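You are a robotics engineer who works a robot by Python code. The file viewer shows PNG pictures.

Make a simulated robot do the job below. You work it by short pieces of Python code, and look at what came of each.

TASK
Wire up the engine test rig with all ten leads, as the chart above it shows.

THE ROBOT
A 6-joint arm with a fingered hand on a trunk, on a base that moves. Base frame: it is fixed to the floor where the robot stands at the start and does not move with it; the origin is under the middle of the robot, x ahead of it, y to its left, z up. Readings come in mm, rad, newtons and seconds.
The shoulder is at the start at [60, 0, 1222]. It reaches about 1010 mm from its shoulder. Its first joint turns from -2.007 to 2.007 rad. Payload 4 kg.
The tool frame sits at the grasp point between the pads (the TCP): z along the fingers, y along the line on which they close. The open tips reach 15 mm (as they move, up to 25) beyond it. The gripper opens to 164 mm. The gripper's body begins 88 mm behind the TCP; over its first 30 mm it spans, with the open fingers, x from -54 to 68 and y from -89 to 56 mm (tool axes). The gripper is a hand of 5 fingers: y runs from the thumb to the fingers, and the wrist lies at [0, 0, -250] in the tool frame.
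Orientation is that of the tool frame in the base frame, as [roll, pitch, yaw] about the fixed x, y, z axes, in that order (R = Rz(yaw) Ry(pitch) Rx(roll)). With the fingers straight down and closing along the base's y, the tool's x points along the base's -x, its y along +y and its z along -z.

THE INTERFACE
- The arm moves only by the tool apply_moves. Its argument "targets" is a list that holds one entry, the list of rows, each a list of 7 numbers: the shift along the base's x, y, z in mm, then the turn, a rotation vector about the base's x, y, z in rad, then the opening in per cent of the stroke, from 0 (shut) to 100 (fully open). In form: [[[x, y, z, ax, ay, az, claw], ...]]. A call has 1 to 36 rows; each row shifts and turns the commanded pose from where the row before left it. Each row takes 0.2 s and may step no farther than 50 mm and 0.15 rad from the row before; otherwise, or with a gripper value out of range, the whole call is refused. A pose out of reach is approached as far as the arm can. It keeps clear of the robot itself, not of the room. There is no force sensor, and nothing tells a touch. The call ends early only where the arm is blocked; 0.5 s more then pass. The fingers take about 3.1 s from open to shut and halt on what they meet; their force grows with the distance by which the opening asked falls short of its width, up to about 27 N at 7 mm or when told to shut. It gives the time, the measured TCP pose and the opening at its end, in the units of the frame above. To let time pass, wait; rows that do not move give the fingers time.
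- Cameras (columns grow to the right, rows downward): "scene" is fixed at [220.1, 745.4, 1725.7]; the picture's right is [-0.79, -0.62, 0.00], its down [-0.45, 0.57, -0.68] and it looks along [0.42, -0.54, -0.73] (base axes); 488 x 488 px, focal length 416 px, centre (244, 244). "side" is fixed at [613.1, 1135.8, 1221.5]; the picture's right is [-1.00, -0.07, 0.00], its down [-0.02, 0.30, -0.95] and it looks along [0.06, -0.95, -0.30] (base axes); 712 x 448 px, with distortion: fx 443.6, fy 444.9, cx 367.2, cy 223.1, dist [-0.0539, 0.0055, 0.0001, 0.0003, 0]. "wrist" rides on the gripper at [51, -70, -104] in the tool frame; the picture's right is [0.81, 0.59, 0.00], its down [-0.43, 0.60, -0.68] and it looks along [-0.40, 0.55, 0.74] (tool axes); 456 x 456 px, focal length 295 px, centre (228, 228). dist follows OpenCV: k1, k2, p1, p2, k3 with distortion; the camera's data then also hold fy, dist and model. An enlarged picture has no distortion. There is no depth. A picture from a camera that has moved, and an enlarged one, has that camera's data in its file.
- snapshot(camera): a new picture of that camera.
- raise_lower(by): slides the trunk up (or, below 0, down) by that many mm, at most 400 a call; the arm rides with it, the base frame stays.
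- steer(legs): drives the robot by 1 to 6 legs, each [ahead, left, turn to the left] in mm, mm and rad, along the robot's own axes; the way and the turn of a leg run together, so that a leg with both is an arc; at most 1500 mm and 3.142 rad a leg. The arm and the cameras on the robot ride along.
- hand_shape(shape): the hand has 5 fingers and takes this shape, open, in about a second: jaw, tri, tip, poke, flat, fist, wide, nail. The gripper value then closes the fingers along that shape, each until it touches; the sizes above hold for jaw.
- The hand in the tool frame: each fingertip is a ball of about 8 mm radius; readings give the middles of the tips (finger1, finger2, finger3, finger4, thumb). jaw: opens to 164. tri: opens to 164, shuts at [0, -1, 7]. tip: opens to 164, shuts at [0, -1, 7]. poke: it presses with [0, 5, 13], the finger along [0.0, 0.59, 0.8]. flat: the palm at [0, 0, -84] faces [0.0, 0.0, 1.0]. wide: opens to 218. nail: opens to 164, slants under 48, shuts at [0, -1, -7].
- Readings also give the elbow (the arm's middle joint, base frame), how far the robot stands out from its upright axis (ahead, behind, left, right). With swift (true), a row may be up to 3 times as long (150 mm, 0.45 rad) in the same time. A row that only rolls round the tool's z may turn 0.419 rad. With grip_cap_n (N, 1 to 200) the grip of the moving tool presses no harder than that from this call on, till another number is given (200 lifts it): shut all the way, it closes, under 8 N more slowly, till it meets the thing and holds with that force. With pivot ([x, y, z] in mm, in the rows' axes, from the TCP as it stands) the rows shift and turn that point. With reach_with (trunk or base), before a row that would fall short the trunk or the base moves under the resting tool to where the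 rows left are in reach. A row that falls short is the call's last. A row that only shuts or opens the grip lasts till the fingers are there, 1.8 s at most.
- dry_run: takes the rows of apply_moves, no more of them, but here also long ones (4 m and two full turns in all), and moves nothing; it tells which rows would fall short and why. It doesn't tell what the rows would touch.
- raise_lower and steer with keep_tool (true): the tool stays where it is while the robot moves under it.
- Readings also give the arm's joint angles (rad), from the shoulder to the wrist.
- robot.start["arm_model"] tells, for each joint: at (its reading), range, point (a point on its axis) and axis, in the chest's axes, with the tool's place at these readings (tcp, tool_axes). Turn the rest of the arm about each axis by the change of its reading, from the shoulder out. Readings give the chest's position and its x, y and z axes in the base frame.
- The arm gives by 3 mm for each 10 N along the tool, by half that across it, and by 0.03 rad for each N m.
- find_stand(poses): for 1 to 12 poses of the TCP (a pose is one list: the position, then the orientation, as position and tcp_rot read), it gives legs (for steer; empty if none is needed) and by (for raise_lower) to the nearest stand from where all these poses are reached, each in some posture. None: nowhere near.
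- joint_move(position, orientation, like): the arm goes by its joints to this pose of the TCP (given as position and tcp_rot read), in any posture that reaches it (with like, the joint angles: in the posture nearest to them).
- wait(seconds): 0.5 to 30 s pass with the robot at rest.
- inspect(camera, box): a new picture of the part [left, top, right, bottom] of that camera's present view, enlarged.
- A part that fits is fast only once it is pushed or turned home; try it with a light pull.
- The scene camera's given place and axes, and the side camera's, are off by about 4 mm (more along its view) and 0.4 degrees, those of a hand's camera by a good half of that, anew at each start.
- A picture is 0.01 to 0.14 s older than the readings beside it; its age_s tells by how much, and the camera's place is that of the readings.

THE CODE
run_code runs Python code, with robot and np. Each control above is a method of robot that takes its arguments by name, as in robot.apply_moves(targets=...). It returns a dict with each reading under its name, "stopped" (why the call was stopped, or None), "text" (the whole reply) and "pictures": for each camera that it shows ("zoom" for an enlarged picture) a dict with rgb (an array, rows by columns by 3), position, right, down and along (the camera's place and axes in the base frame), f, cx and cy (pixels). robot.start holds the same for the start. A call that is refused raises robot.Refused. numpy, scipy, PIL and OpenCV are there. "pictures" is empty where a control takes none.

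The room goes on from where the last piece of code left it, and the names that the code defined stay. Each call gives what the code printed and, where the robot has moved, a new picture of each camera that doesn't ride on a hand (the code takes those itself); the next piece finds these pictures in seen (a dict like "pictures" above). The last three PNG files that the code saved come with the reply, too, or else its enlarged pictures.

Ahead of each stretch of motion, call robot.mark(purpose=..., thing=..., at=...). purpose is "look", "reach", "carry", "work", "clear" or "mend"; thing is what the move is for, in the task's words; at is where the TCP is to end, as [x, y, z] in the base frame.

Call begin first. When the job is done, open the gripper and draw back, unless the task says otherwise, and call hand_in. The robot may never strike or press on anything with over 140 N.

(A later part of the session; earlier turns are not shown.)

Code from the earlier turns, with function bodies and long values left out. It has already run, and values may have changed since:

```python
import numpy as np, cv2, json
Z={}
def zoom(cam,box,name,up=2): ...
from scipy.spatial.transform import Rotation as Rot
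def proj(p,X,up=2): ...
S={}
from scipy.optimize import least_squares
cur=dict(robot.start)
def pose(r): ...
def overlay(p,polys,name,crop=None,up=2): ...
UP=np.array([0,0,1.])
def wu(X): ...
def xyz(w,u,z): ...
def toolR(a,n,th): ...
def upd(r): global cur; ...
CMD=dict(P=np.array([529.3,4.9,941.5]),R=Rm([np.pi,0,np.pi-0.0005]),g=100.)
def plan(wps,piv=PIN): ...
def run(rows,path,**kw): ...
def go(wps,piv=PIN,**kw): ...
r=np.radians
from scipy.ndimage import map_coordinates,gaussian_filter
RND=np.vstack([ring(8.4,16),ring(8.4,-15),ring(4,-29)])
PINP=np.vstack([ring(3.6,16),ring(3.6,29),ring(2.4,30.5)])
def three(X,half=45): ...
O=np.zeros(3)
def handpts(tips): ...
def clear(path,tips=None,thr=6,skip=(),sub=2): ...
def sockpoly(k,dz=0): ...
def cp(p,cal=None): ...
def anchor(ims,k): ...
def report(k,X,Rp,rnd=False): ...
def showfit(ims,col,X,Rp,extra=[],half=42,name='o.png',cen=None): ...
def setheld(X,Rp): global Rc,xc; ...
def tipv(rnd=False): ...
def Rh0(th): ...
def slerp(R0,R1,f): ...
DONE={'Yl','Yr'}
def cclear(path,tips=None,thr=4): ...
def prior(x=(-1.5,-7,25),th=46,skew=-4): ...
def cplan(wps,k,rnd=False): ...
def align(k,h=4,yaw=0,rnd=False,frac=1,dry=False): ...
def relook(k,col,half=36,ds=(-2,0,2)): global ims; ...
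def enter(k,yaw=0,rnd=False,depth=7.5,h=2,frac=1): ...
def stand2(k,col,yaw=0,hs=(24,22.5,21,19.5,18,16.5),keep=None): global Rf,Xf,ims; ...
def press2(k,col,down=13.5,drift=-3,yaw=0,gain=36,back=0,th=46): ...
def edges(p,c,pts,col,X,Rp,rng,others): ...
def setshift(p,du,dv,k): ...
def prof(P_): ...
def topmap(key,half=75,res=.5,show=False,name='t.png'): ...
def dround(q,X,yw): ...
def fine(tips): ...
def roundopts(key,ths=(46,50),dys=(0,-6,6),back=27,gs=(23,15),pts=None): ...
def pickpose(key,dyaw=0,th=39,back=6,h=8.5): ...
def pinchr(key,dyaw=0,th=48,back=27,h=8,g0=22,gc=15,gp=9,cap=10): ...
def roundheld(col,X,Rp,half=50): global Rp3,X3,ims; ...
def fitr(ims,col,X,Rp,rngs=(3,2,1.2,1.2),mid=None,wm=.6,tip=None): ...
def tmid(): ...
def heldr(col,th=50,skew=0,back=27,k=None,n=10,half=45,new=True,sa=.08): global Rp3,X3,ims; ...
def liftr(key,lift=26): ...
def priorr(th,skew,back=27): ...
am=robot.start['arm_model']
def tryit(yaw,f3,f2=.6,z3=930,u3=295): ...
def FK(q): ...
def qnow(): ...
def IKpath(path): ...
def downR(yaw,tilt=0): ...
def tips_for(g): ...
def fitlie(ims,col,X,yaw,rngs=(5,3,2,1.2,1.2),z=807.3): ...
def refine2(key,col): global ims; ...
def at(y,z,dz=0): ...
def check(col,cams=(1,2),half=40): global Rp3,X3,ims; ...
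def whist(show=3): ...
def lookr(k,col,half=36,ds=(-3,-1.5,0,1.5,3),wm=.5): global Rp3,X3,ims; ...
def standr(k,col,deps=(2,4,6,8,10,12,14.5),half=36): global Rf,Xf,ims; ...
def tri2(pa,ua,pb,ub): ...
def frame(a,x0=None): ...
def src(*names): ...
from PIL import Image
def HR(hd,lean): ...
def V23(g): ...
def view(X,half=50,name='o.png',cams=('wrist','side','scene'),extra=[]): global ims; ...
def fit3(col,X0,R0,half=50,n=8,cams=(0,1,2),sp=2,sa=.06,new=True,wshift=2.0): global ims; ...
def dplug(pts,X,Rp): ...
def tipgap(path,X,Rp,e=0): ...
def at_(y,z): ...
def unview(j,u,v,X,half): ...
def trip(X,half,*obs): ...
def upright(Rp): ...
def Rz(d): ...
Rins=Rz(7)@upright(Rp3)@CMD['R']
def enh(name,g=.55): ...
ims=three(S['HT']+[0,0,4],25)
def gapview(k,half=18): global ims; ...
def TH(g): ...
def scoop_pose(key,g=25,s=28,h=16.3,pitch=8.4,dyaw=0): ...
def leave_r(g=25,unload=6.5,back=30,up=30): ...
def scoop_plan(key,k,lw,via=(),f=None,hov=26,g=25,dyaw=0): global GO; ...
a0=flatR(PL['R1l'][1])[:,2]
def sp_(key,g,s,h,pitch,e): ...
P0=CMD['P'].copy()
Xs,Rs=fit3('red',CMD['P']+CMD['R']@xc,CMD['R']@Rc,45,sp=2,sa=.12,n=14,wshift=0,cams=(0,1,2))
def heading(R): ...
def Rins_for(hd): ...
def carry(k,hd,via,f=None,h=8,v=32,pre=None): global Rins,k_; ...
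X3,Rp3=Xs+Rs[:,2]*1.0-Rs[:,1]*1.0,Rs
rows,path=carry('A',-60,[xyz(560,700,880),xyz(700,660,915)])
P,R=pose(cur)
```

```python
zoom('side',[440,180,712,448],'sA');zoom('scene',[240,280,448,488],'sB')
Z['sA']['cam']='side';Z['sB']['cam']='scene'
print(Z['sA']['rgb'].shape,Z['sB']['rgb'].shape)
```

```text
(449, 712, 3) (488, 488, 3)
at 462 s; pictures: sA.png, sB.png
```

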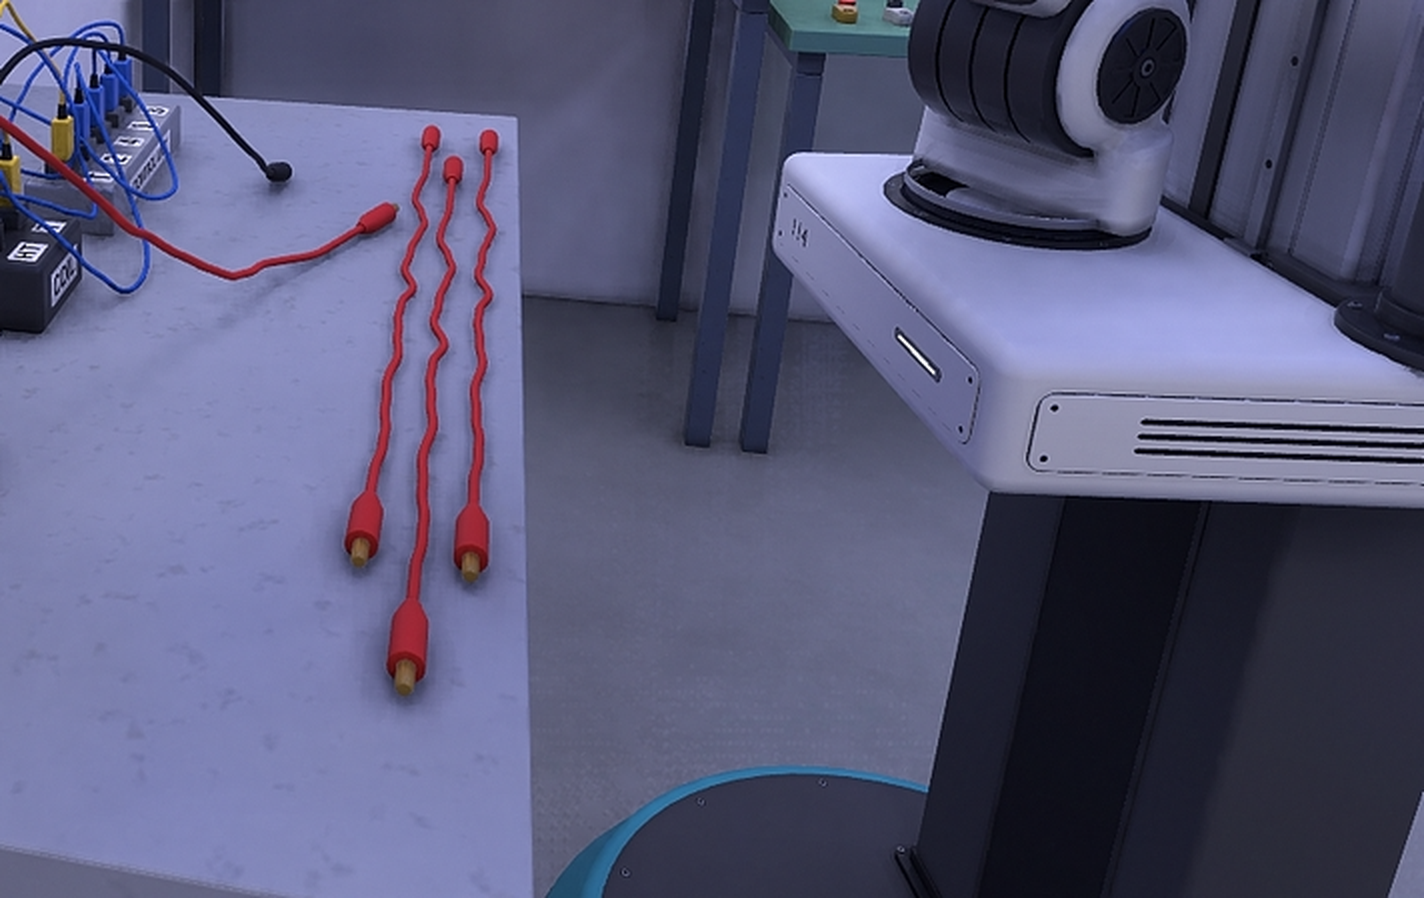

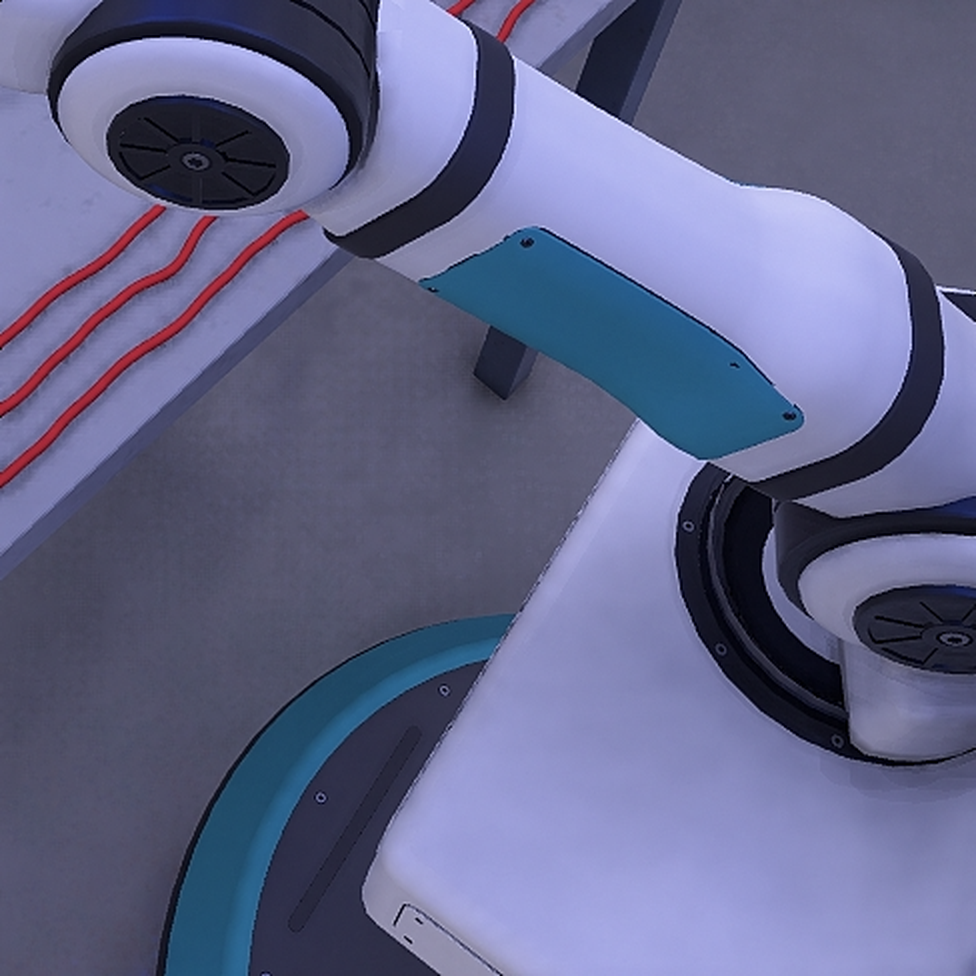

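```python
RG=np.array(am['range']);IX=[0,1,3,4,5,6]
def ikm(P,R,shift=(0,0,0),q0=None):
    "joint angles (deg) and smallest margin for a pose with the chest shifted"
    P=np.array(P)-shift;best=None
    for q4 in ((0,) if q0 is not None else (0,.9,-.9)):
        q=np.array(q0) if q0 is not None else np.array([-np.arctan2(P[1]-270,P[0]-145),.5,0,1.5,q4,.8,0.])
        if q0 is None:
            c=[(np.linalg.norm(Rot.from_matrix(FK(np.r_[q[:6],j])[1]@R.T).as_rotvec()),j) for j in np.arange(-3,3.1,.5)];q[6]=min(c)[1]
        def f(x):
            qq=q.copy();qq[IX]=x;p,Rr=FK(qq);return np.r_[p-P,300*Rot.from_matrix(Rr@R.T).as_rotvec()]
        s=least_squares(f,q[IX],xtol=1e-4,ftol=1e-4);x=s.x;x[5]=(x[5]+np.pi)%(2*np.pi)-np.pi
        m=np.degrees(np.minimum(x-RG[IX,0],RG[IX,1]-x).min()) if s.cost<2 else -99
        if best is None or m>best[0]: best=(m,np.degrees(x).round(0))
        if m>0 and x[4]>0: break
    return best
def inspose(k,hd,th): R_=HR(hd,th);return S[k]+[0,0,28]-R_@[0,0,7],R_
def pk(w,u,hd,el): R_=HR(hd,el-90);return xyz(w,u,815),R_
poses={'A-45':inspose('A',-45,23),'A-10':inspose('A',-10,23),'B-45':inspose('B',-45,23),'D-60':inspose('D',-60,23),'S1':inspose('S1',-10,23),'S1up':(inspose('S1',-10,23)[0]+[0,0,50],inspose('S1',-10,23)[1]),'S4':inspose('S4',25,23),'S4up':(inspose('S4',25,23)[0]+[0,0,50],inspose('S4',25,23)[1]),
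 'R4l80':pk(418,576,-92,80),'R4l40':pk(418,576,-92,40),'r80':pk(500,100,70,80),'r40':pk(500,100,70,40),'r40b':pk(450,0,80,40),'r40c':pk(560,200,50,40)}
for sh in[(80,0,120),(80,40,150),(100,40,180),(60,40,150)]:
    print(sh,{k:int(ikm(*v,sh)[0]) for k,v in poses.items()})
```

```text
(80, 0, 120) {'A-45': 24, 'A-10': 44, 'B-45': 29, 'D-60': 20, 'S1': 36, 'S1up': 31, 'S4': 28, 'S4up': 24, 'R4l80': 7, 'R4l40': 0, 'r80': 14, 'r40': 21, 'r40b': 11, 'r40c': 11}
(80, 40, 150) {'A-45': 30, 'A-10': 49, 'B-45': 34, 'D-60': 25, 'S1': 39, 'S1up': 35, 'S4': 27, 'S4up': 22, 'R4l80': 5, 'R4l40': 2, 'r80': 19, 'r40': 25, 'r40b': 17, 'r40c': 14}
(100, 40, 180) {'A-45': 34, 'A-10': 53, 'B-45': 38, 'D-60': 29, 'S1': 45, 'S1up': 40, 'S4': 32, 'S4up': 28, 'R4l80': 4, 'R4l40': 2, 'r80': 18, 'r40': 24, 'r40b': 17, 'r40c': 17}
(60, 40, 150) {'A-45': 28, 'A-10': 48, 'B-45': 33, 'D-60': 23, 'S1': 36, 'S1up': 31, 'S4': 22, 'S4up': 18, 'R4l80': 8, 'R4l40': 4, 'r80': 22, 'r40': 27, 'r40b': 19, 'r40c': 12}
at 462 s; pictures: none, as the robot has not moved
```

```python
for sh in[(60,0,150),(40,0,150),(60,-30,170),(50,0,200),(30,0,170)]:
    print(sh,{k:int(ikm(*v,sh)[0]) for k,v in poses.items()},ikm(*poses['R4l40'],sh)[1],ikm(*poses['R4l80'],sh)[1])
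```

```text
(60, 0, 150) {'A-45': 24, 'A-10': 45, 'B-45': 30, 'D-60': 20, 'S1': 35, 'S1up': 31, 'S4': 28, 'S4up': 23, 'R4l80': 11, 'R4l40': 5, 'r80': 18, 'r40': 26, 'r40b': 16, 'r40c': 11} [-10.  46. 142. 116.  53.  -9.] [-33.  31. 136.  50.   9.  85.]
(40, 0, 150) {'A-45': 22, 'A-10': 43, 'B-45': 28, 'D-60': 18, 'S1': 31, 'S1up': 26, 'S4': 23, 'S4up': 18, 'R4l80': 14, 'R4l40': 8, 'r80': 21, 'r40': 26, 'r40b': 19, 'r40c': 9} [ -9.  46. 139. 114.  52.  -6.] [-32.  32. 133.  43.  11.  90.]
(60, -30, 170) {'A-45': 23, 'A-10': 44, 'B-45': 29, 'D-60': 19, 'S1': 36, 'S1up': 32, 'S4': 32, 'S4up': 28, 'R4l80': 15, 'R4l40': 8, 'r80': 16, 'r40': 27, 'r40b': 16, 'r40c': 11} [-16.  50. 139. 123.  55. -10.] [-37.  36. 132.  54.   8.  85.]
(50, 0, 200) {'A-45': 26, 'A-10': 48, 'B-45': 32, 'D-60': 23, 'S1': 37, 'S1up': 33, 'S4': 29, 'S4up': 25, 'R4l80': 15, 'R4l40': 11, 'r80': 22, 'r40': 28, 'r40b': 22, 'r40c': 12} [ -9.  56. 135. 118.  55. -13.] [-32.  41. 131.  83.   7.  51.]
(30, 0, 170) {'A-45': 22, 'A-10': 43, 'B-45': 28, 'D-60': 18, 'S1': 30, 'S1up': 25, 'S4': 21, 'S4up': 16, 'R4l80': 16, 'R4l40': 11, 'r80': 24, 'r40': 26, 'r40b': 22, 'r40c': 9} [ -9.  50. 136. 114.  52.  -7.] [-31.  36. 130.  49.  10.  83.]
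at 462 s; pictures: none, as the robot has not moved
```

```python
def sync(): CMD['P'],CMD['R']=pose(cur)
def run(rows,path,**kw):
    for i in range(0,len(rows),36):
        r_=upd(robot.apply_moves(targets=[rows[i:i+36]],**kw))
        CMD['P'],CMD['R'],CMD['g']=path[min(i+35,len(rows)-1)]
        if r_.get('stopped') or 'out of reach' in r_['text']: print(r_['text']);sync();raise RuntimeError('stopped')
    P,R=pose(cur);print('t',cur['t'],'err',(P-CMD['P']).round(1),np.degrees(Rot.from_matrix(R@CMD['R'].T).as_rotvec()).round(2).tolist(),'w',cur['gripper_width'])
    return r_
def cplan(wps,k,rnd=False):
    rows,path=plan(wps,tipv(rnd));t=np.array(cur['fingertips']);Rins=path[-1][1]
    print(len(rows),'rows; path',clear(path,t,8),cclear(path,t),'| home',clear([(S[k]-[0,0,15]-Rins@tipv(rnd),Rins,0)],t,6))
    d=robot.dry_run(targets=[rows[:36]])['text']
    if not d.startswith('every'): raise RuntimeError(d)
    return rows,path
robot.mark(purpose='carry',thing='red lead to TOWER A',at=(S['A']+[0,0,35]).round(0).tolist())
upd(robot.raise_lower(by=150,keep_tool=True));print(cur['position'],cur['joint angles'])
upd(robot.steer(legs=[[45,0,0]]));print(cur['text']);sync()
priorr(23,0,9);Xs,Rs=fit3('red',CMD['P']+CMD['R']@xc,CMD['R']@Rc,45,sp=2,sa=.1,n=12,wshift=1)
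```

```text
[800.3, 534.6, 948.4] [-0.457, 0.981, 0.0, 1.023, -0.232, 1.126, 1.883]
t: 467.1
position: [844.8, 532.0, 949.5]
tcp_rot: [2.941, -0.063, 0.25]
gripper_width: 23.0
shape: jaw
fingertips: [[11.1, -4.7, 3.1], [10.3, 11.1, 3.7], [-11.3, 12.2, 4.2], [-12.6, -5.3, 3.1], [-0.3, -11.3, 2.8]]
joint angles: [-0.457, 0.981, 0.0, 1.021, -0.23, 1.127, 1.881]
elbow: [471.7, 406.3, 1329.3]
trunk travel left (down, up): [-694.0, 296.0]
robot x, y, heading: [129.2, 264.0, -0.001]
stands out: [768.0, 339.0, 393.0, 313.0]
chest position: [130.7, 270.9, 1165.5]
chest axes: [[1.0, -0.0017, -0.0025], [0.0017, 1.0, -0.0021], [0.0025, 0.0021, 1.0]]
[14, 10, 0] [751.2 654.8 940. ] [0.11, 0.06, -0.99] cone [747.9 653.  968.7] tip [754.7 656.7 909.7]
theta 12.1 skew 3.8 tips in plug [[13.0, -7.1, -4.5], [12.3, 8.5, -7.3], [-9.2, 9.7, -8.5], [-10.7, -7.7, -6.0], [1.5, -13.6, -4.2]]
at 469 s; pictures: scene, side, o.png
```

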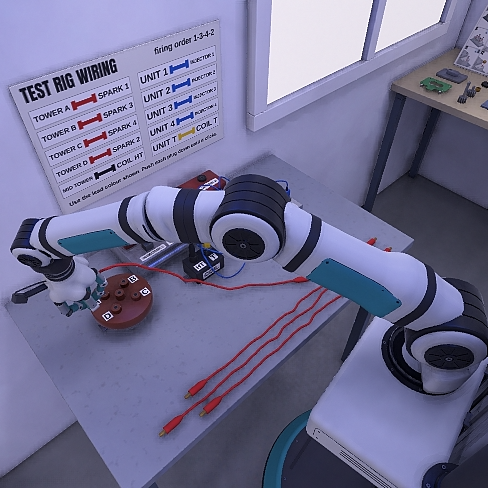

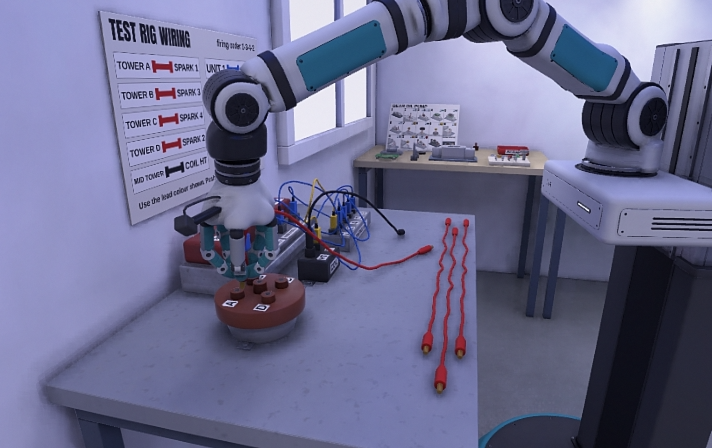

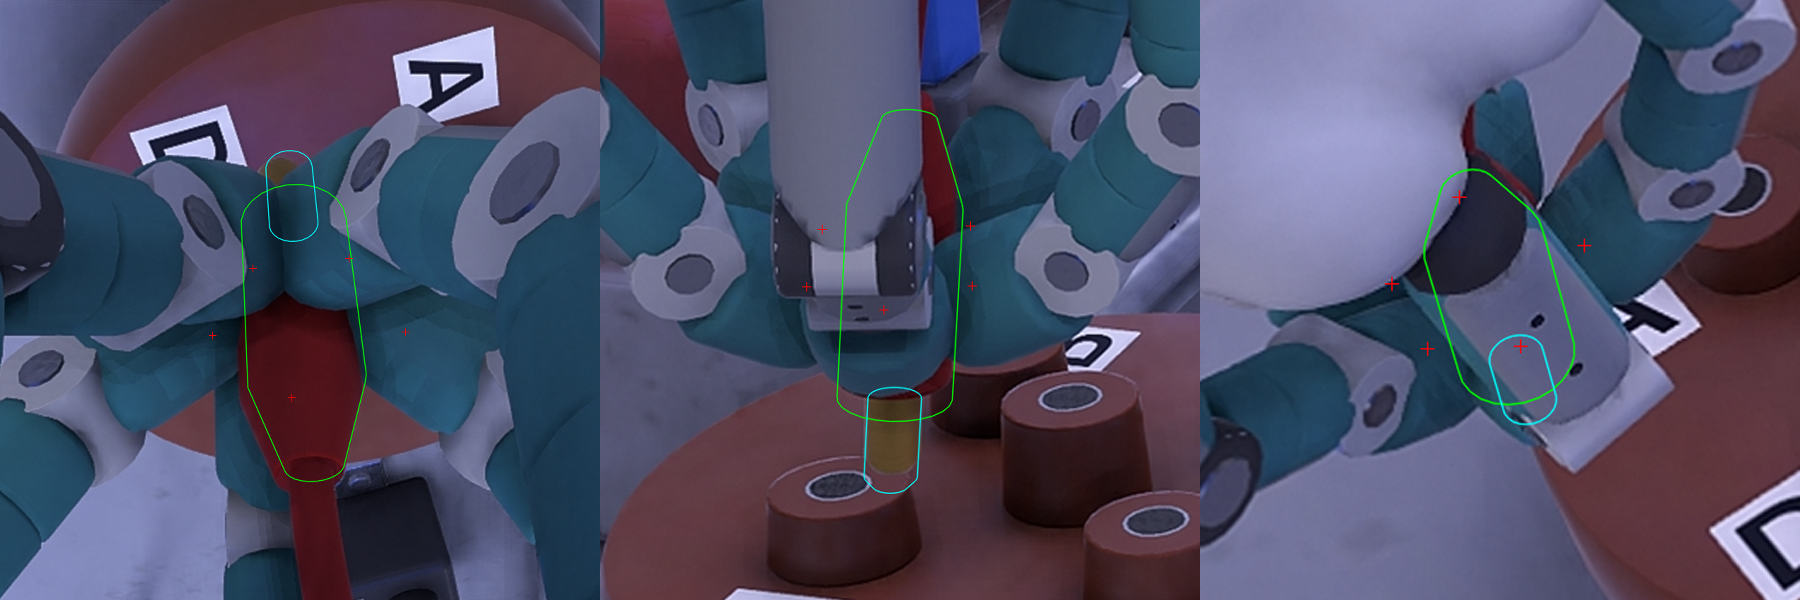

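```python
def ringc():
    P,R=pose(cur);return P+R@np.array(cur['fingertips']).mean(0)
def fitheld(col,th=18,zc=4,k=None,n=16,half=40,new=True,wshift=1.0,cams=(0,1,2),sa=.09,wm=.25):
    "zc: how far the plug's middle lies ahead of the ring of tips"
    global ims,X3,Rp3
    P,R=pose(cur);m=ringc();R0=R@Rh0(th);X0=m+zc*R0[:,2];cen=X0+8*R0[:,2] if k is None else (X0+S[k])/2+[0,0,3]
    if new:
        ims=three(cen,52)
        if k: anchor(ims,k)
        if 'shift' not in ims[0]: ims[0]['shift']=wshift*cp(ims[0])['down']
    rs=np.random.RandomState(1);res=[]
    for i in range(n):
        R1=Rot.from_rotvec(rs.randn(3)*sa*(i>0)).as_matrix()@R0;X1=m+(zc+rs.randn()*2.5*(i>0))*R1[:,2]+rs.randn(3)*(i>0)
        X1,R1,sc=fitr([ims[j] for j in cams],col,X1,R1,mid=m,wm=wm,rngs=(5,3,2,1.2,1.2) if i%2 else (3,2,1.2,1.2));res.append((sum(sc),X1,R1,sc))
    res.sort(key=lambda t:-t[0])
    for t in res[:3]: print(t[3],wu(t[1]+30.5*t[2][:,2]-(S[k] if k else 0)),np.degrees(wu(t[2][:,2])[:2]).round(1),end=' | ')
    print()
    X3,Rp3=res[0][1:3];y=np.cross(Rp3[:,2],R[:,0]);y/=np.linalg.norm(y);Rp3=np.stack([np.cross(y,Rp3[:,2]),y,Rp3[:,2]],1)
    a=R.T@Rp3[:,2];print('theta %.1f skew %.1f'%(np.degrees(np.arctan2(-a[1],a[2])),np.degrees(np.arcsin(a[0]))),'tips in plug',[(Rp3.T@(P+R@t-X3)).round(1).tolist() for t in np.array(cur['fingertips'])])
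    showfit(ims,col,X3,Rp3,[sockpoly(k)] if k else [],half=half,cen=cen);setheld(X3,Rp3)
    if k: report(k,X3,Rp3,True)
fitheld('red',14,3,n=24)
```

```text
[16, 13, 0] [754.7 662.7 915.3] [7.6 6.4] | [16, 13, 0] [751.7 657.2 913.8] [4.1 1.3] | [17, 12, 0] [754.6 659.  909.6] [6.2 6.3] | 
theta 14.4 skew 6.0 tips in plug [[11.0, -2.8, 1.1], [10.5, 12.7, -2.3], [-11.0, 13.9, -4.4], [-12.6, -3.3, -1.2], [-0.5, -9.2, 1.2]]
at 473 s; pictures: o.png
```

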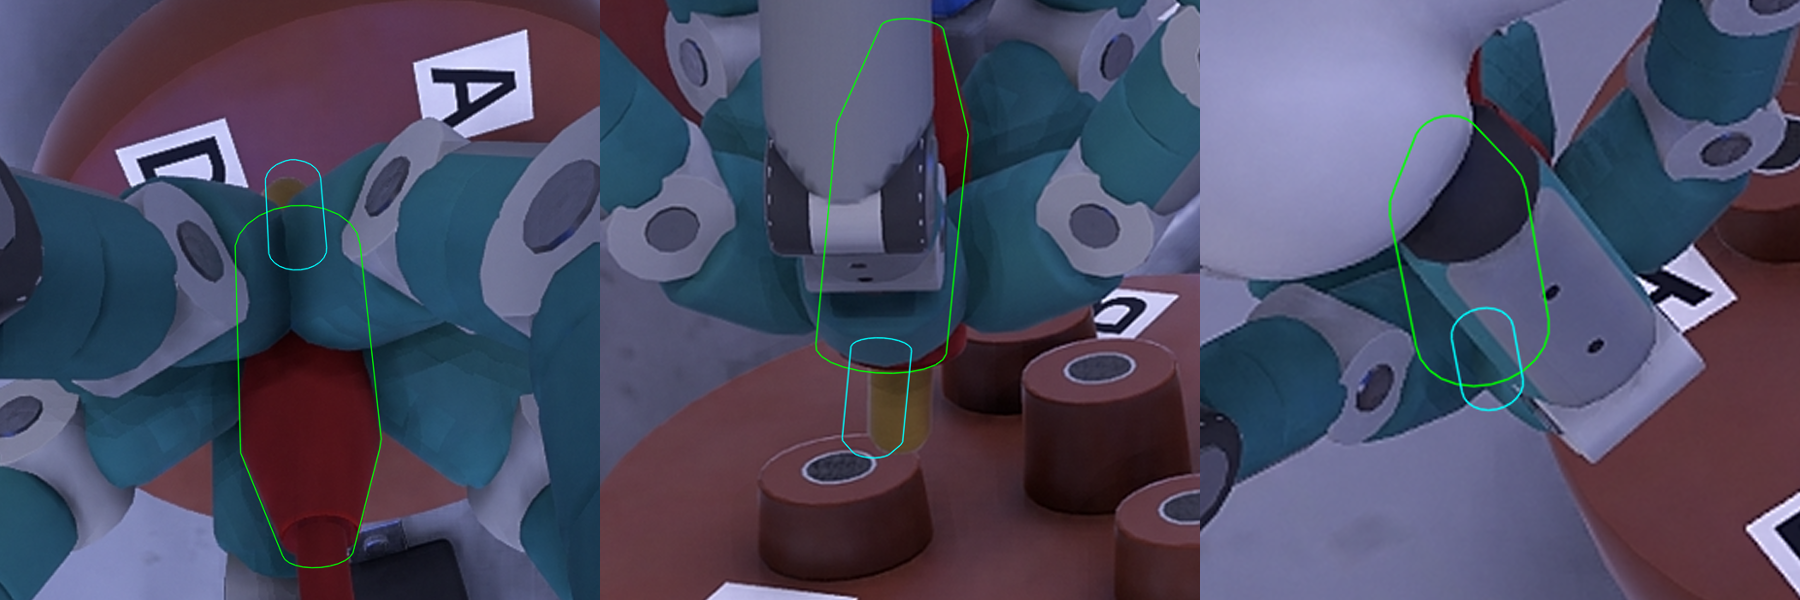

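```python
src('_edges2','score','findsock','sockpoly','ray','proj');print(RND.shape,np.unique(RND[:,2]),PINP.shape,[(z,np.hypot(*PINP[PINP[:,2]==z][0,:2]).round(2)) for z in np.unique(PINP[:,2])],[(z,np.hypot(*RND[RND[:,2]==z][0,:2]).round(2)) for z in np.unique(RND[:,2])])
im=np.array(Image.open('o.png').convert('RGB'))
for n,(u,v) in dict(pin=(899,410),pin2=(899,440),dist=(950,470),tower=(800,480),wpin=(286,190),wdist=(280,140),teal=(250,220),red=(300,430),redside=(950,345),tw=(980,380)).items(): print(n,im[v-2:v+3,u-2:u+3].mean((0,1)).round())
```

```text
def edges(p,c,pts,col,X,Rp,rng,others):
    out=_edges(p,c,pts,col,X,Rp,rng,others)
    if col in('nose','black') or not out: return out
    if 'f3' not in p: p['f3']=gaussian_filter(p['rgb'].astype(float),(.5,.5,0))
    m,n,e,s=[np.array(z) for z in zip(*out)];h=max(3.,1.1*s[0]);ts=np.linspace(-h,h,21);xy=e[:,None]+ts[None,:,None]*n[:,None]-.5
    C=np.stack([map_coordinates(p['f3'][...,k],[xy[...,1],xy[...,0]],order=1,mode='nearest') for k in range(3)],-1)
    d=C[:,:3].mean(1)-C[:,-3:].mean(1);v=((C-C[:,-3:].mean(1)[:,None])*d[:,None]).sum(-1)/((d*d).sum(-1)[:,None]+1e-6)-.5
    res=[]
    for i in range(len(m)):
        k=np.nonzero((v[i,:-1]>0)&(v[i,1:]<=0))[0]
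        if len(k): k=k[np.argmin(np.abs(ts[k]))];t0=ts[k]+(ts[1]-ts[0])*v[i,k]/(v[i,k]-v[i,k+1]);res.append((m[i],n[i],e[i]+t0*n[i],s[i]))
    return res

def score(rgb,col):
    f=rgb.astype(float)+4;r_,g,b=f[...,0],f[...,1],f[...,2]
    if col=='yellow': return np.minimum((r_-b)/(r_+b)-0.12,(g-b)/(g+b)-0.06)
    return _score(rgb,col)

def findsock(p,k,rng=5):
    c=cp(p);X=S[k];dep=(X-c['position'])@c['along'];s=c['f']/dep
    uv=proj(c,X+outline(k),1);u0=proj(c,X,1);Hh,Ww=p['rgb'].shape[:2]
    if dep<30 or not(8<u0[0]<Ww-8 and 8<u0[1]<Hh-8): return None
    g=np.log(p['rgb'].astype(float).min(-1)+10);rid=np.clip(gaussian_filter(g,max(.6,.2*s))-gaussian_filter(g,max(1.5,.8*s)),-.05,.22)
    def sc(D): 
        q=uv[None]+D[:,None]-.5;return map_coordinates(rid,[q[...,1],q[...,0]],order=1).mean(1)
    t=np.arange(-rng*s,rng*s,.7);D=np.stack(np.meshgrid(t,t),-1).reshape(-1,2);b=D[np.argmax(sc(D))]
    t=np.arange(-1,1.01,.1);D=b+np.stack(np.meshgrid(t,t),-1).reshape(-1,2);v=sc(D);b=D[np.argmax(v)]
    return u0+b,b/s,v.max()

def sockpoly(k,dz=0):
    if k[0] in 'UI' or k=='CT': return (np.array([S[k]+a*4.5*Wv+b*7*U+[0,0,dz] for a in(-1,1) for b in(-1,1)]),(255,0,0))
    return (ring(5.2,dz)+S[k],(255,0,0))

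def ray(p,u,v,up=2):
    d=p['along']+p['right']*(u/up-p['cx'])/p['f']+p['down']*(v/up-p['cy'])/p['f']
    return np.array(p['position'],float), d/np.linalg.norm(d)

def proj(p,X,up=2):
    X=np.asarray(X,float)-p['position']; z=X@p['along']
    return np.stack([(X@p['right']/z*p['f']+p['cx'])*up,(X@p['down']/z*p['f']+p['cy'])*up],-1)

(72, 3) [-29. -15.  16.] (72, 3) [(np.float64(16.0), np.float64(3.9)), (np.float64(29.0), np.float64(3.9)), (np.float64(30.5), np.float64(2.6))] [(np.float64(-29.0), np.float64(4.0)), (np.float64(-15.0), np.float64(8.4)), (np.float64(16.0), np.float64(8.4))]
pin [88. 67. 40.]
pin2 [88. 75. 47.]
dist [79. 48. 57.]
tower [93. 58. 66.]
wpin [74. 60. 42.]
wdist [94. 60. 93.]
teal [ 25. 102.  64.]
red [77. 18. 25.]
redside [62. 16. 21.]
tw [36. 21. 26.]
at 473 s; pictures: none, as the robot has not moved
```

```python
from scipy.spatial import ConvexHull
def cmap(p,col):
    key='cm_'+col
    if key not in p:
        f=gaussian_filter(p['rgb'].astype(float),(.7,.7,0))+3;R_,G,B=f[...,0],f[...,1],f[...,2]
        if col=='brass': m=np.minimum((G-B)/(G+B)-.045,(R_-G)/(R_+G)+.03)
        elif col=='red': m=((R_-G)/(R_+G)-.37)*.6
        else: m=np.minimum((48-f.max(-1))/150,.13-np.abs(R_-G)/(R_+G))
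        p[key]=m
    return p[key]
def hidden(o,Q,p):
    P,R=p['pose'];pts,rad,nm=handpts(p['tips']);A=[];RR=[]
    for i in range(len(pts)):
        if nm[i] in('cam',) and p['cam']=='wrist': continue
        A.append(pts[i]);RR.append(rad[i]+1.3)
        if i<39 and i%8<7: A.append((pts[i]+pts[i+1])/2);RR.append(rad[i]+1.3)
    A=np.array(A)@R.T+P;RR=np.array(RR);d=Q-o;L=np.linalg.norm(d,axis=1);d=d/L[:,None];t=(A-o)@d.T;dist=np.sqrt(np.maximum(((A-o)**2).sum(1)[:,None]-t**2,0))
    return ((dist<RR[:,None])&(t<L[None]+1)&(t>20)).any(0)
def sil(p,c,pts,col,X,Rp,rng,skipz):
    W=pts@Rp.T+X;uv=proj(c,W,1);h=ConvexHull(uv).vertices;s=c['f']/((X-c['position'])@c['along']);M=[];N=[]
    for i,j in zip(h,np.roll(h,-1)):
        if pts[i,2]==skipz and pts[j,2]==skipz: continue
        d=uv[j]-uv[i];L=np.linalg.norm(d);n=max(1,int(round(L/s/.8)))
        for t in (np.arange(n)+.5)/n: M.append(pts[i]*(1-t)+pts[j]*t);N.append([d[1]/L,-d[0]/L])
    M=np.array(M);N=np.array(N);Wm=M@Rp.T+X;ok=~hidden(c['position'],Wm,p)
    if 'zmin' in p: ok&=Wm[:,2]>p['zmin']
    M,N,Wm=M[ok],N[ok],Wm[ok]
    if not len(M): return None
    e=proj(c,Wm,1);ts=np.linspace(-rng-.6,rng+.6,41)*s;xy=e[:,None]+ts[None,:,None]*N[:,None]-.5;v=map_coordinates(cmap(p,col),[xy[...,1],xy[...,0]],order=1,mode='nearest');out=[]
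    f3=p.setdefault('f3',gaussian_filter(p['rgb'].astype(float),(.5,.5,0)))
    for i in range(len(M)):
        k=np.nonzero((v[i,:-1]>0)&(v[i,1:]<=0))[0]
        if not len(k): continue
        k=k[np.argmin(np.abs(ts[k]))];t0=ts[k]+(ts[1]-ts[0])*v[i,k]/(v[i,k]-v[i,k+1])
        hw=max(2.5,.8*s);t2=t0+np.linspace(-hw,hw,17);q=e[i]+t2[:,None]*N[i]-.5;C=np.stack([map_coordinates(f3[...,a],[q[:,1],q[:,0]],order=1,mode='nearest') for a in range(3)],-1)
        d=C[:2].mean(0)-C[-2:].mean(0)
        if np.linalg.norm(d)<12: continue
        w=(C-C[-2:].mean(0))@d/(d@d)-.5;kk=np.nonzero((w[:-1]>0)&(w[1:]<=0))[0]
        if len(kk): kk=kk[np.argmin(np.abs(kk-8))];t0=t2[kk]+(t2[1]-t2[0])*w[kk]/(w[kk]-w[kk+1])
        if abs(t0)<=rng*s: out.append((M[i],N[i],e[i]+t0*N[i],s))
    return [np.array(z) for z in zip(*out)] if len(out)>1 else None
def fitn(ims,col,X,Rp,rngs,mid=None,wm=.25):
    cs=[cp(p) for p in ims];X=np.array(X,float)
    def alle(rng): return [(j,c,w,sil(p,c,pts,cc,X,Rp,rng,sk)) for j,(p,c) in enumerate(zip(ims,cs)) for pts,cc,sk,w in((RND,col,-29,1),(PINP,'brass',16,1.5))]
    for rng in rngs:
        E=[t for t in alle(rng) if t[3] is not None]
        def res(x):
            R2=Rot.from_rotvec(x[3:]).as_matrix()@Rp;o=[w*((proj(c,e[0]@R2.T+X+x[:3],1)-e[2])*e[1]).sum(1)/e[3] for j,c,w,e in E]+[x[:3]*.05,x[3:]*1.5,[100*x[3:]@Rp[:,2]]]
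            if mid is not None: o.append(np.tile((R2.T@(mid-X-x[:3]))[:2]*wm*.2,12))
            return np.concatenate(o)
        s=least_squares(res,np.zeros(6),loss='cauchy',f_scale=max(.3,rng/4));X=X+s.x[:3];Rp=Rot.from_rotvec(s.x[3:]).as_matrix()@Rp
    return X,Rp,[0 if t[3] is None else len(t[3][0]) for t in alle(.4)]
def fitheld(col,th=18,zc=4,k=None,n=10,half=40,new=True,wshift=1.0,cams=(0,1,2),sa=.08,wm=.2,prior=None):
    "zc: how far the plug's middle lies ahead of the ring of tips"
    global ims,X3,Rp3
    P,R=pose(cur);m=ringc();R0=R@Rh0(th);X0=m+zc*R0[:,2]
    if prior: X0=CMD['P']+CMD['R']@xc;R0=CMD['R']@Rc
    cen=X0+8*R0[:,2] if k is None else (X0+S[k])/2+[0,0,3]
    if new:
        ims=three(cen,52)
        if k: anchor(ims,k)
        if 'shift' not in ims[0]: ims[0]['shift']=wshift*cp(ims[0])['down']
    if k:
        for p in ims: p['zmin']=S[k][2]+1.5
    rs=np.random.RandomState(1);res=[]
    for i in range(n):
        R1=Rot.from_rotvec(rs.randn(3)*sa*(i>0)).as_matrix()@R0;X1=X0+(rs.randn()*2*R1[:,2]+rs.randn(3)*1.3)*(i>0)
        X1,R1,sc=fitn([ims[j] for j in cams],col,X1,R1,mid=m,wm=wm,rngs=(4,3,2,1.2,1) if i%2 else (3,2,1.2,1));res.append((sum(sc)+sum(sc[1::2]),X1,R1,sc))
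    res.sort(key=lambda t:-t[0])
    for t in res[:3]: print(t[3],wu(t[1]+30.5*t[2][:,2]-(S[k] if k else 0)),np.degrees(wu(t[2][:,2])[:2]).round(1),end=' | ')
    print()
    X3,Rp3=res[0][1:3];y=np.cross(Rp3[:,2],R[:,0]);y/=np.linalg.norm(y);Rp3=np.stack([np.cross(y,Rp3[:,2]),y,Rp3[:,2]],1)
    a=R.T@Rp3[:,2];print('theta %.1f skew %.1f'%(np.degrees(np.arctan2(-a[1],a[2])),np.degrees(np.arcsin(a[0]))),'tips in plug',[(Rp3.T@(P+R@t-X3)).round(1).tolist() for t in np.array(cur['fingertips'])])
    showfit(ims,col,X3,Rp3,[sockpoly(k)] if k else [],half=half,cen=cen);setheld(X3,Rp3)
    if k: report(k,X3,Rp3,True)
import time;t_=time.time();fitheld('red',14,3,n=12,new=False);print(time.time()-t_)
```

```text
[55, 6, 40, 38, 0, 0] [752.9 658.5 914.4] [5.4 2.3] | [55, 6, 40, 38, 0, 0] [752.9 658.5 914.4] [5.4 2.3] | [55, 6, 40, 38, 0, 0] [752.9 658.5 914.4] [5.4 2.3] | 
theta 11.4 skew 2.3 tips in plug [[12.5, -4.3, -0.2], [11.8, 11.3, -2.8], [-9.8, 12.5, -3.4], [-11.2, -4.9, -1.0], [1.0, -10.8, 0.3]]
6.2585368156433105
at 473 s; pictures: o.png
```

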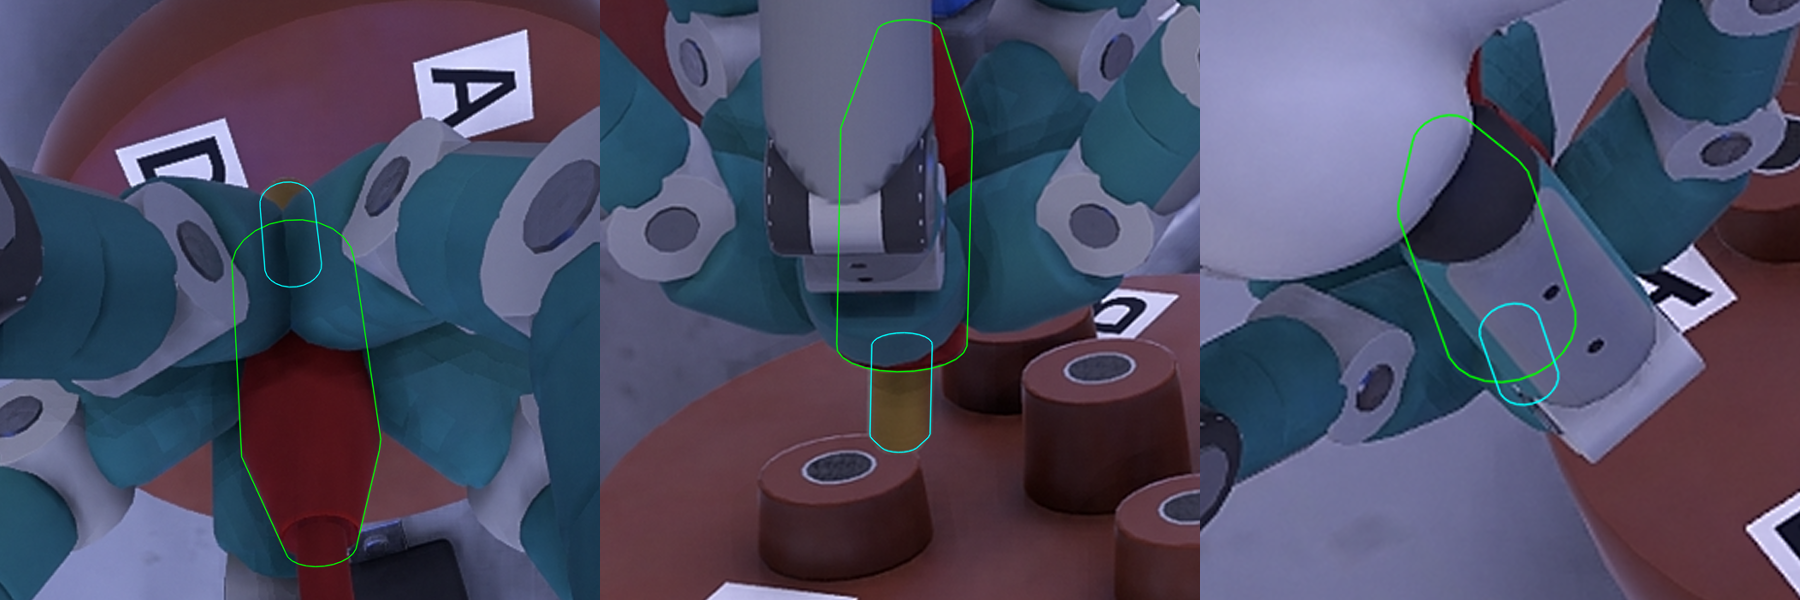

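```python
k='A';Rins=Rins_for(-85)
rows,path=cplan([(S[k]+xyz(-10,12,20),Rins,None,22),(S[k]+[0,0,8],Rins,None,10)],k,True);run(rows,path)
fitheld('red',k='A',prior=True,n=6)
```

```text
5 rows; path {} {} | home {}
t 478.6 err [-2.1  2.  -0.4] [0.18, -0.42, 0.01] w 22.9
wrist [-3.  -2.3] 0.22; side [ 0.  -0.1] 0.21; scene [0.  0.3] 0.13; 
[23, 0, 65, 40, 24, 0] [-1.8 -2.9  5.9] [-2.4  2.4] | [23, 0, 65, 40, 24, 0] [-1.8 -2.8  5.9] [-2.5  2.5] | [22, 0, 65, 40, 23, 0] [-1.7 -3.   5.8] [-2.4  2.3] | 
theta 13.8 skew -0.3 tips in plug [[10.9, -10.4, -2.1], [10.1, 5.1, -5.3], [-11.5, 6.3, -4.9], [-11.2, -10.8, -2.2], [-0.5, -16.9, -0.7]]
tip-socket (w,u,z) [-1.8 -2.9  5.9] lean w,u deg [-2.4  2.4]
at 479 s; pictures: scene, side, o.png
```

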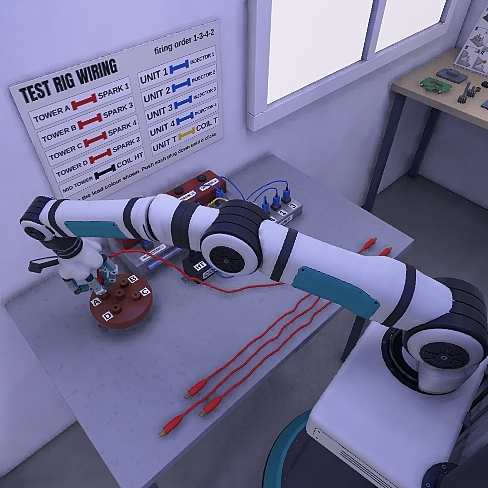

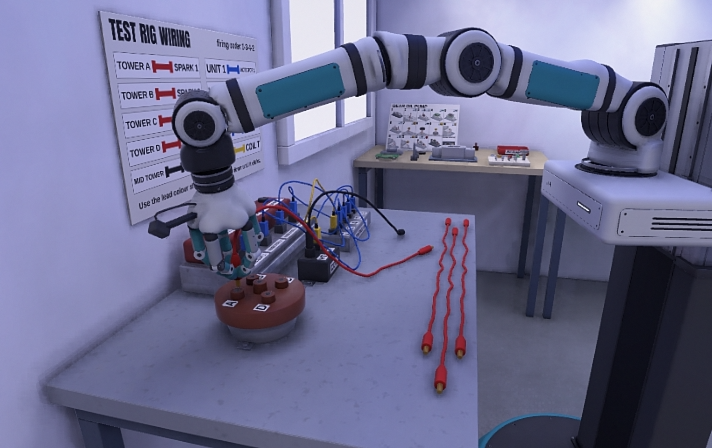

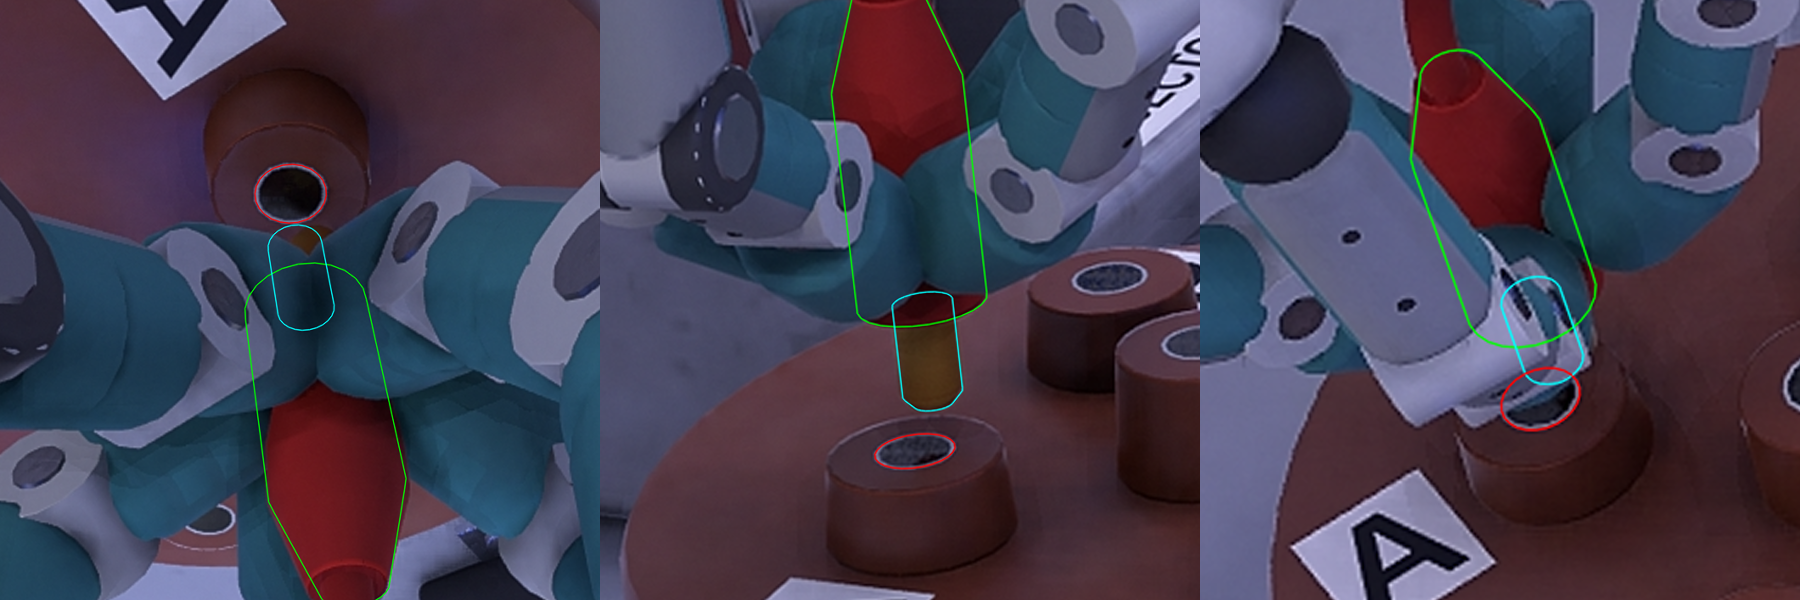

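```python
_h0=hidden
def sil(p,c,pts,col,X,Rp,rng,skipz):
    W=pts@Rp.T+X;uv=proj(c,W,1);h=ConvexHull(uv).vertices;s=c['f']/((X-c['position'])@c['along']);M=[];N=[]
    for i,j in zip(h,np.roll(h,-1)):
        if pts[i,2]==skipz and pts[j,2]==skipz: continue
        d=uv[j]-uv[i];L=np.linalg.norm(d);n=max(1,int(round(L/s/.8)))
        for t in (np.arange(n)+.5)/n: M.append(pts[i]*(1-t)+pts[j]*t);N.append([d[1]/L,-d[0]/L])
    M=np.array(M);N=np.array(N);Wm=M@Rp.T+X;ok=~hidden(c['position'],Wm,p)
    if col=='brass' and p['cam']=='wrist': ok|=(N[:,1]<-.55)&(M[:,2]>28.5)
    if 'zmin' in p: ok&=Wm[:,2]>p['zmin']
    M,N,Wm=M[ok],N[ok],Wm[ok]
    if not len(M): return None
    e=proj(c,Wm,1);ts=np.linspace(-rng-.6,rng+.6,41)*s;xy=e[:,None]+ts[None,:,None]*N[:,None]-.5;v=map_coordinates(cmap(p,col),[xy[...,1],xy[...,0]],order=1,mode='nearest');out=[]
    if 'f3' not in p: p['f3']=gaussian_filter(p['rgb'].astype(float),(.5,.5,0))
    f3=p['f3'];tealm=p.setdefault('tealm',(f3[...,1]-f3[...,0])/(f3[...,1]+f3[...,0]+6))
    for i in range(len(M)):
        k=np.nonzero((v[i,:-1]>0)&(v[i,1:]<=0))[0]
        if not len(k): continue
        k=k[np.argmin(np.abs(ts[k]))];t0=ts[k]+(ts[1]-ts[0])*v[i,k]/(v[i,k]-v[i,k+1])
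        hw=max(2.5,.8*s);t2=t0+np.linspace(-hw,hw,17);q=e[i]+t2[:,None]*N[i]-.5;C=np.stack([map_coordinates(f3[...,a],[q[:,1],q[:,0]],order=1,mode='nearest') for a in range(3)],-1)
        o_=C[-2:].mean(0);d=C[:2].mean(0)-o_
        if np.linalg.norm(d)<10 or (col=='brass' and o_[1]>o_[0]*1.25): continue
        w=(C-o_)@d/(d@d)-.5;kk=np.nonzero((w[:-1]>0)&(w[1:]<=0))[0]
        if len(kk): kk=kk[np.argmin(np.abs(kk-8))];t0=t2[kk]+(t2[1]-t2[0])*w[kk]/(w[kk]-w[kk+1])
        if abs(t0)<=rng*s: out.append((M[i],N[i],e[i]+t0*N[i],s))
    return [np.array(z) for z in zip(*out)] if len(out)>1 else None
fitheld('red',k='A',prior=True,n=6,new=False,wm=.05,half=34)
def tipview(k,half=14):
    pol=[(pts@Rp3.T+X3,cl) for pts,cl in((RND,(0,255,0)),(PINP,(0,255,255)))]+[sockpoly(k)];cen=S[k]+[0,0,5]
    Image.fromarray(np.hstack([overlay(ims[0],[],None,(cen,half))]+[overlay(p,pol,None,(cen,half)) for p in ims[:2]])).save('t.png');enh('t.png',.7)
tipview('A')
```

```text
[23, 0, 64, 40, 24, 0] [-1.7 -3.   5.8] [-2.4  2.3] | [22, 0, 66, 39, 25, 0] [-1.8 -2.9  5.9] [-2.4  2.4] | [21, 0, 65, 40, 25, 0] [-1.8 -2.9  5.9] [-2.4  2.4] | 
theta 13.7 skew -0.3 tips in plug [[10.9, -10.5, -2.1], [10.1, 5.0, -5.3], [-11.5, 6.2, -5.0], [-11.2, -10.8, -2.3], [-0.5, -16.9, -0.8]]
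tip-socket (w,u,z) [-1.7 -3.   5.8] lean w,u deg [-2.4  2.3]
at 479 s; pictures: o.png, t.png
```

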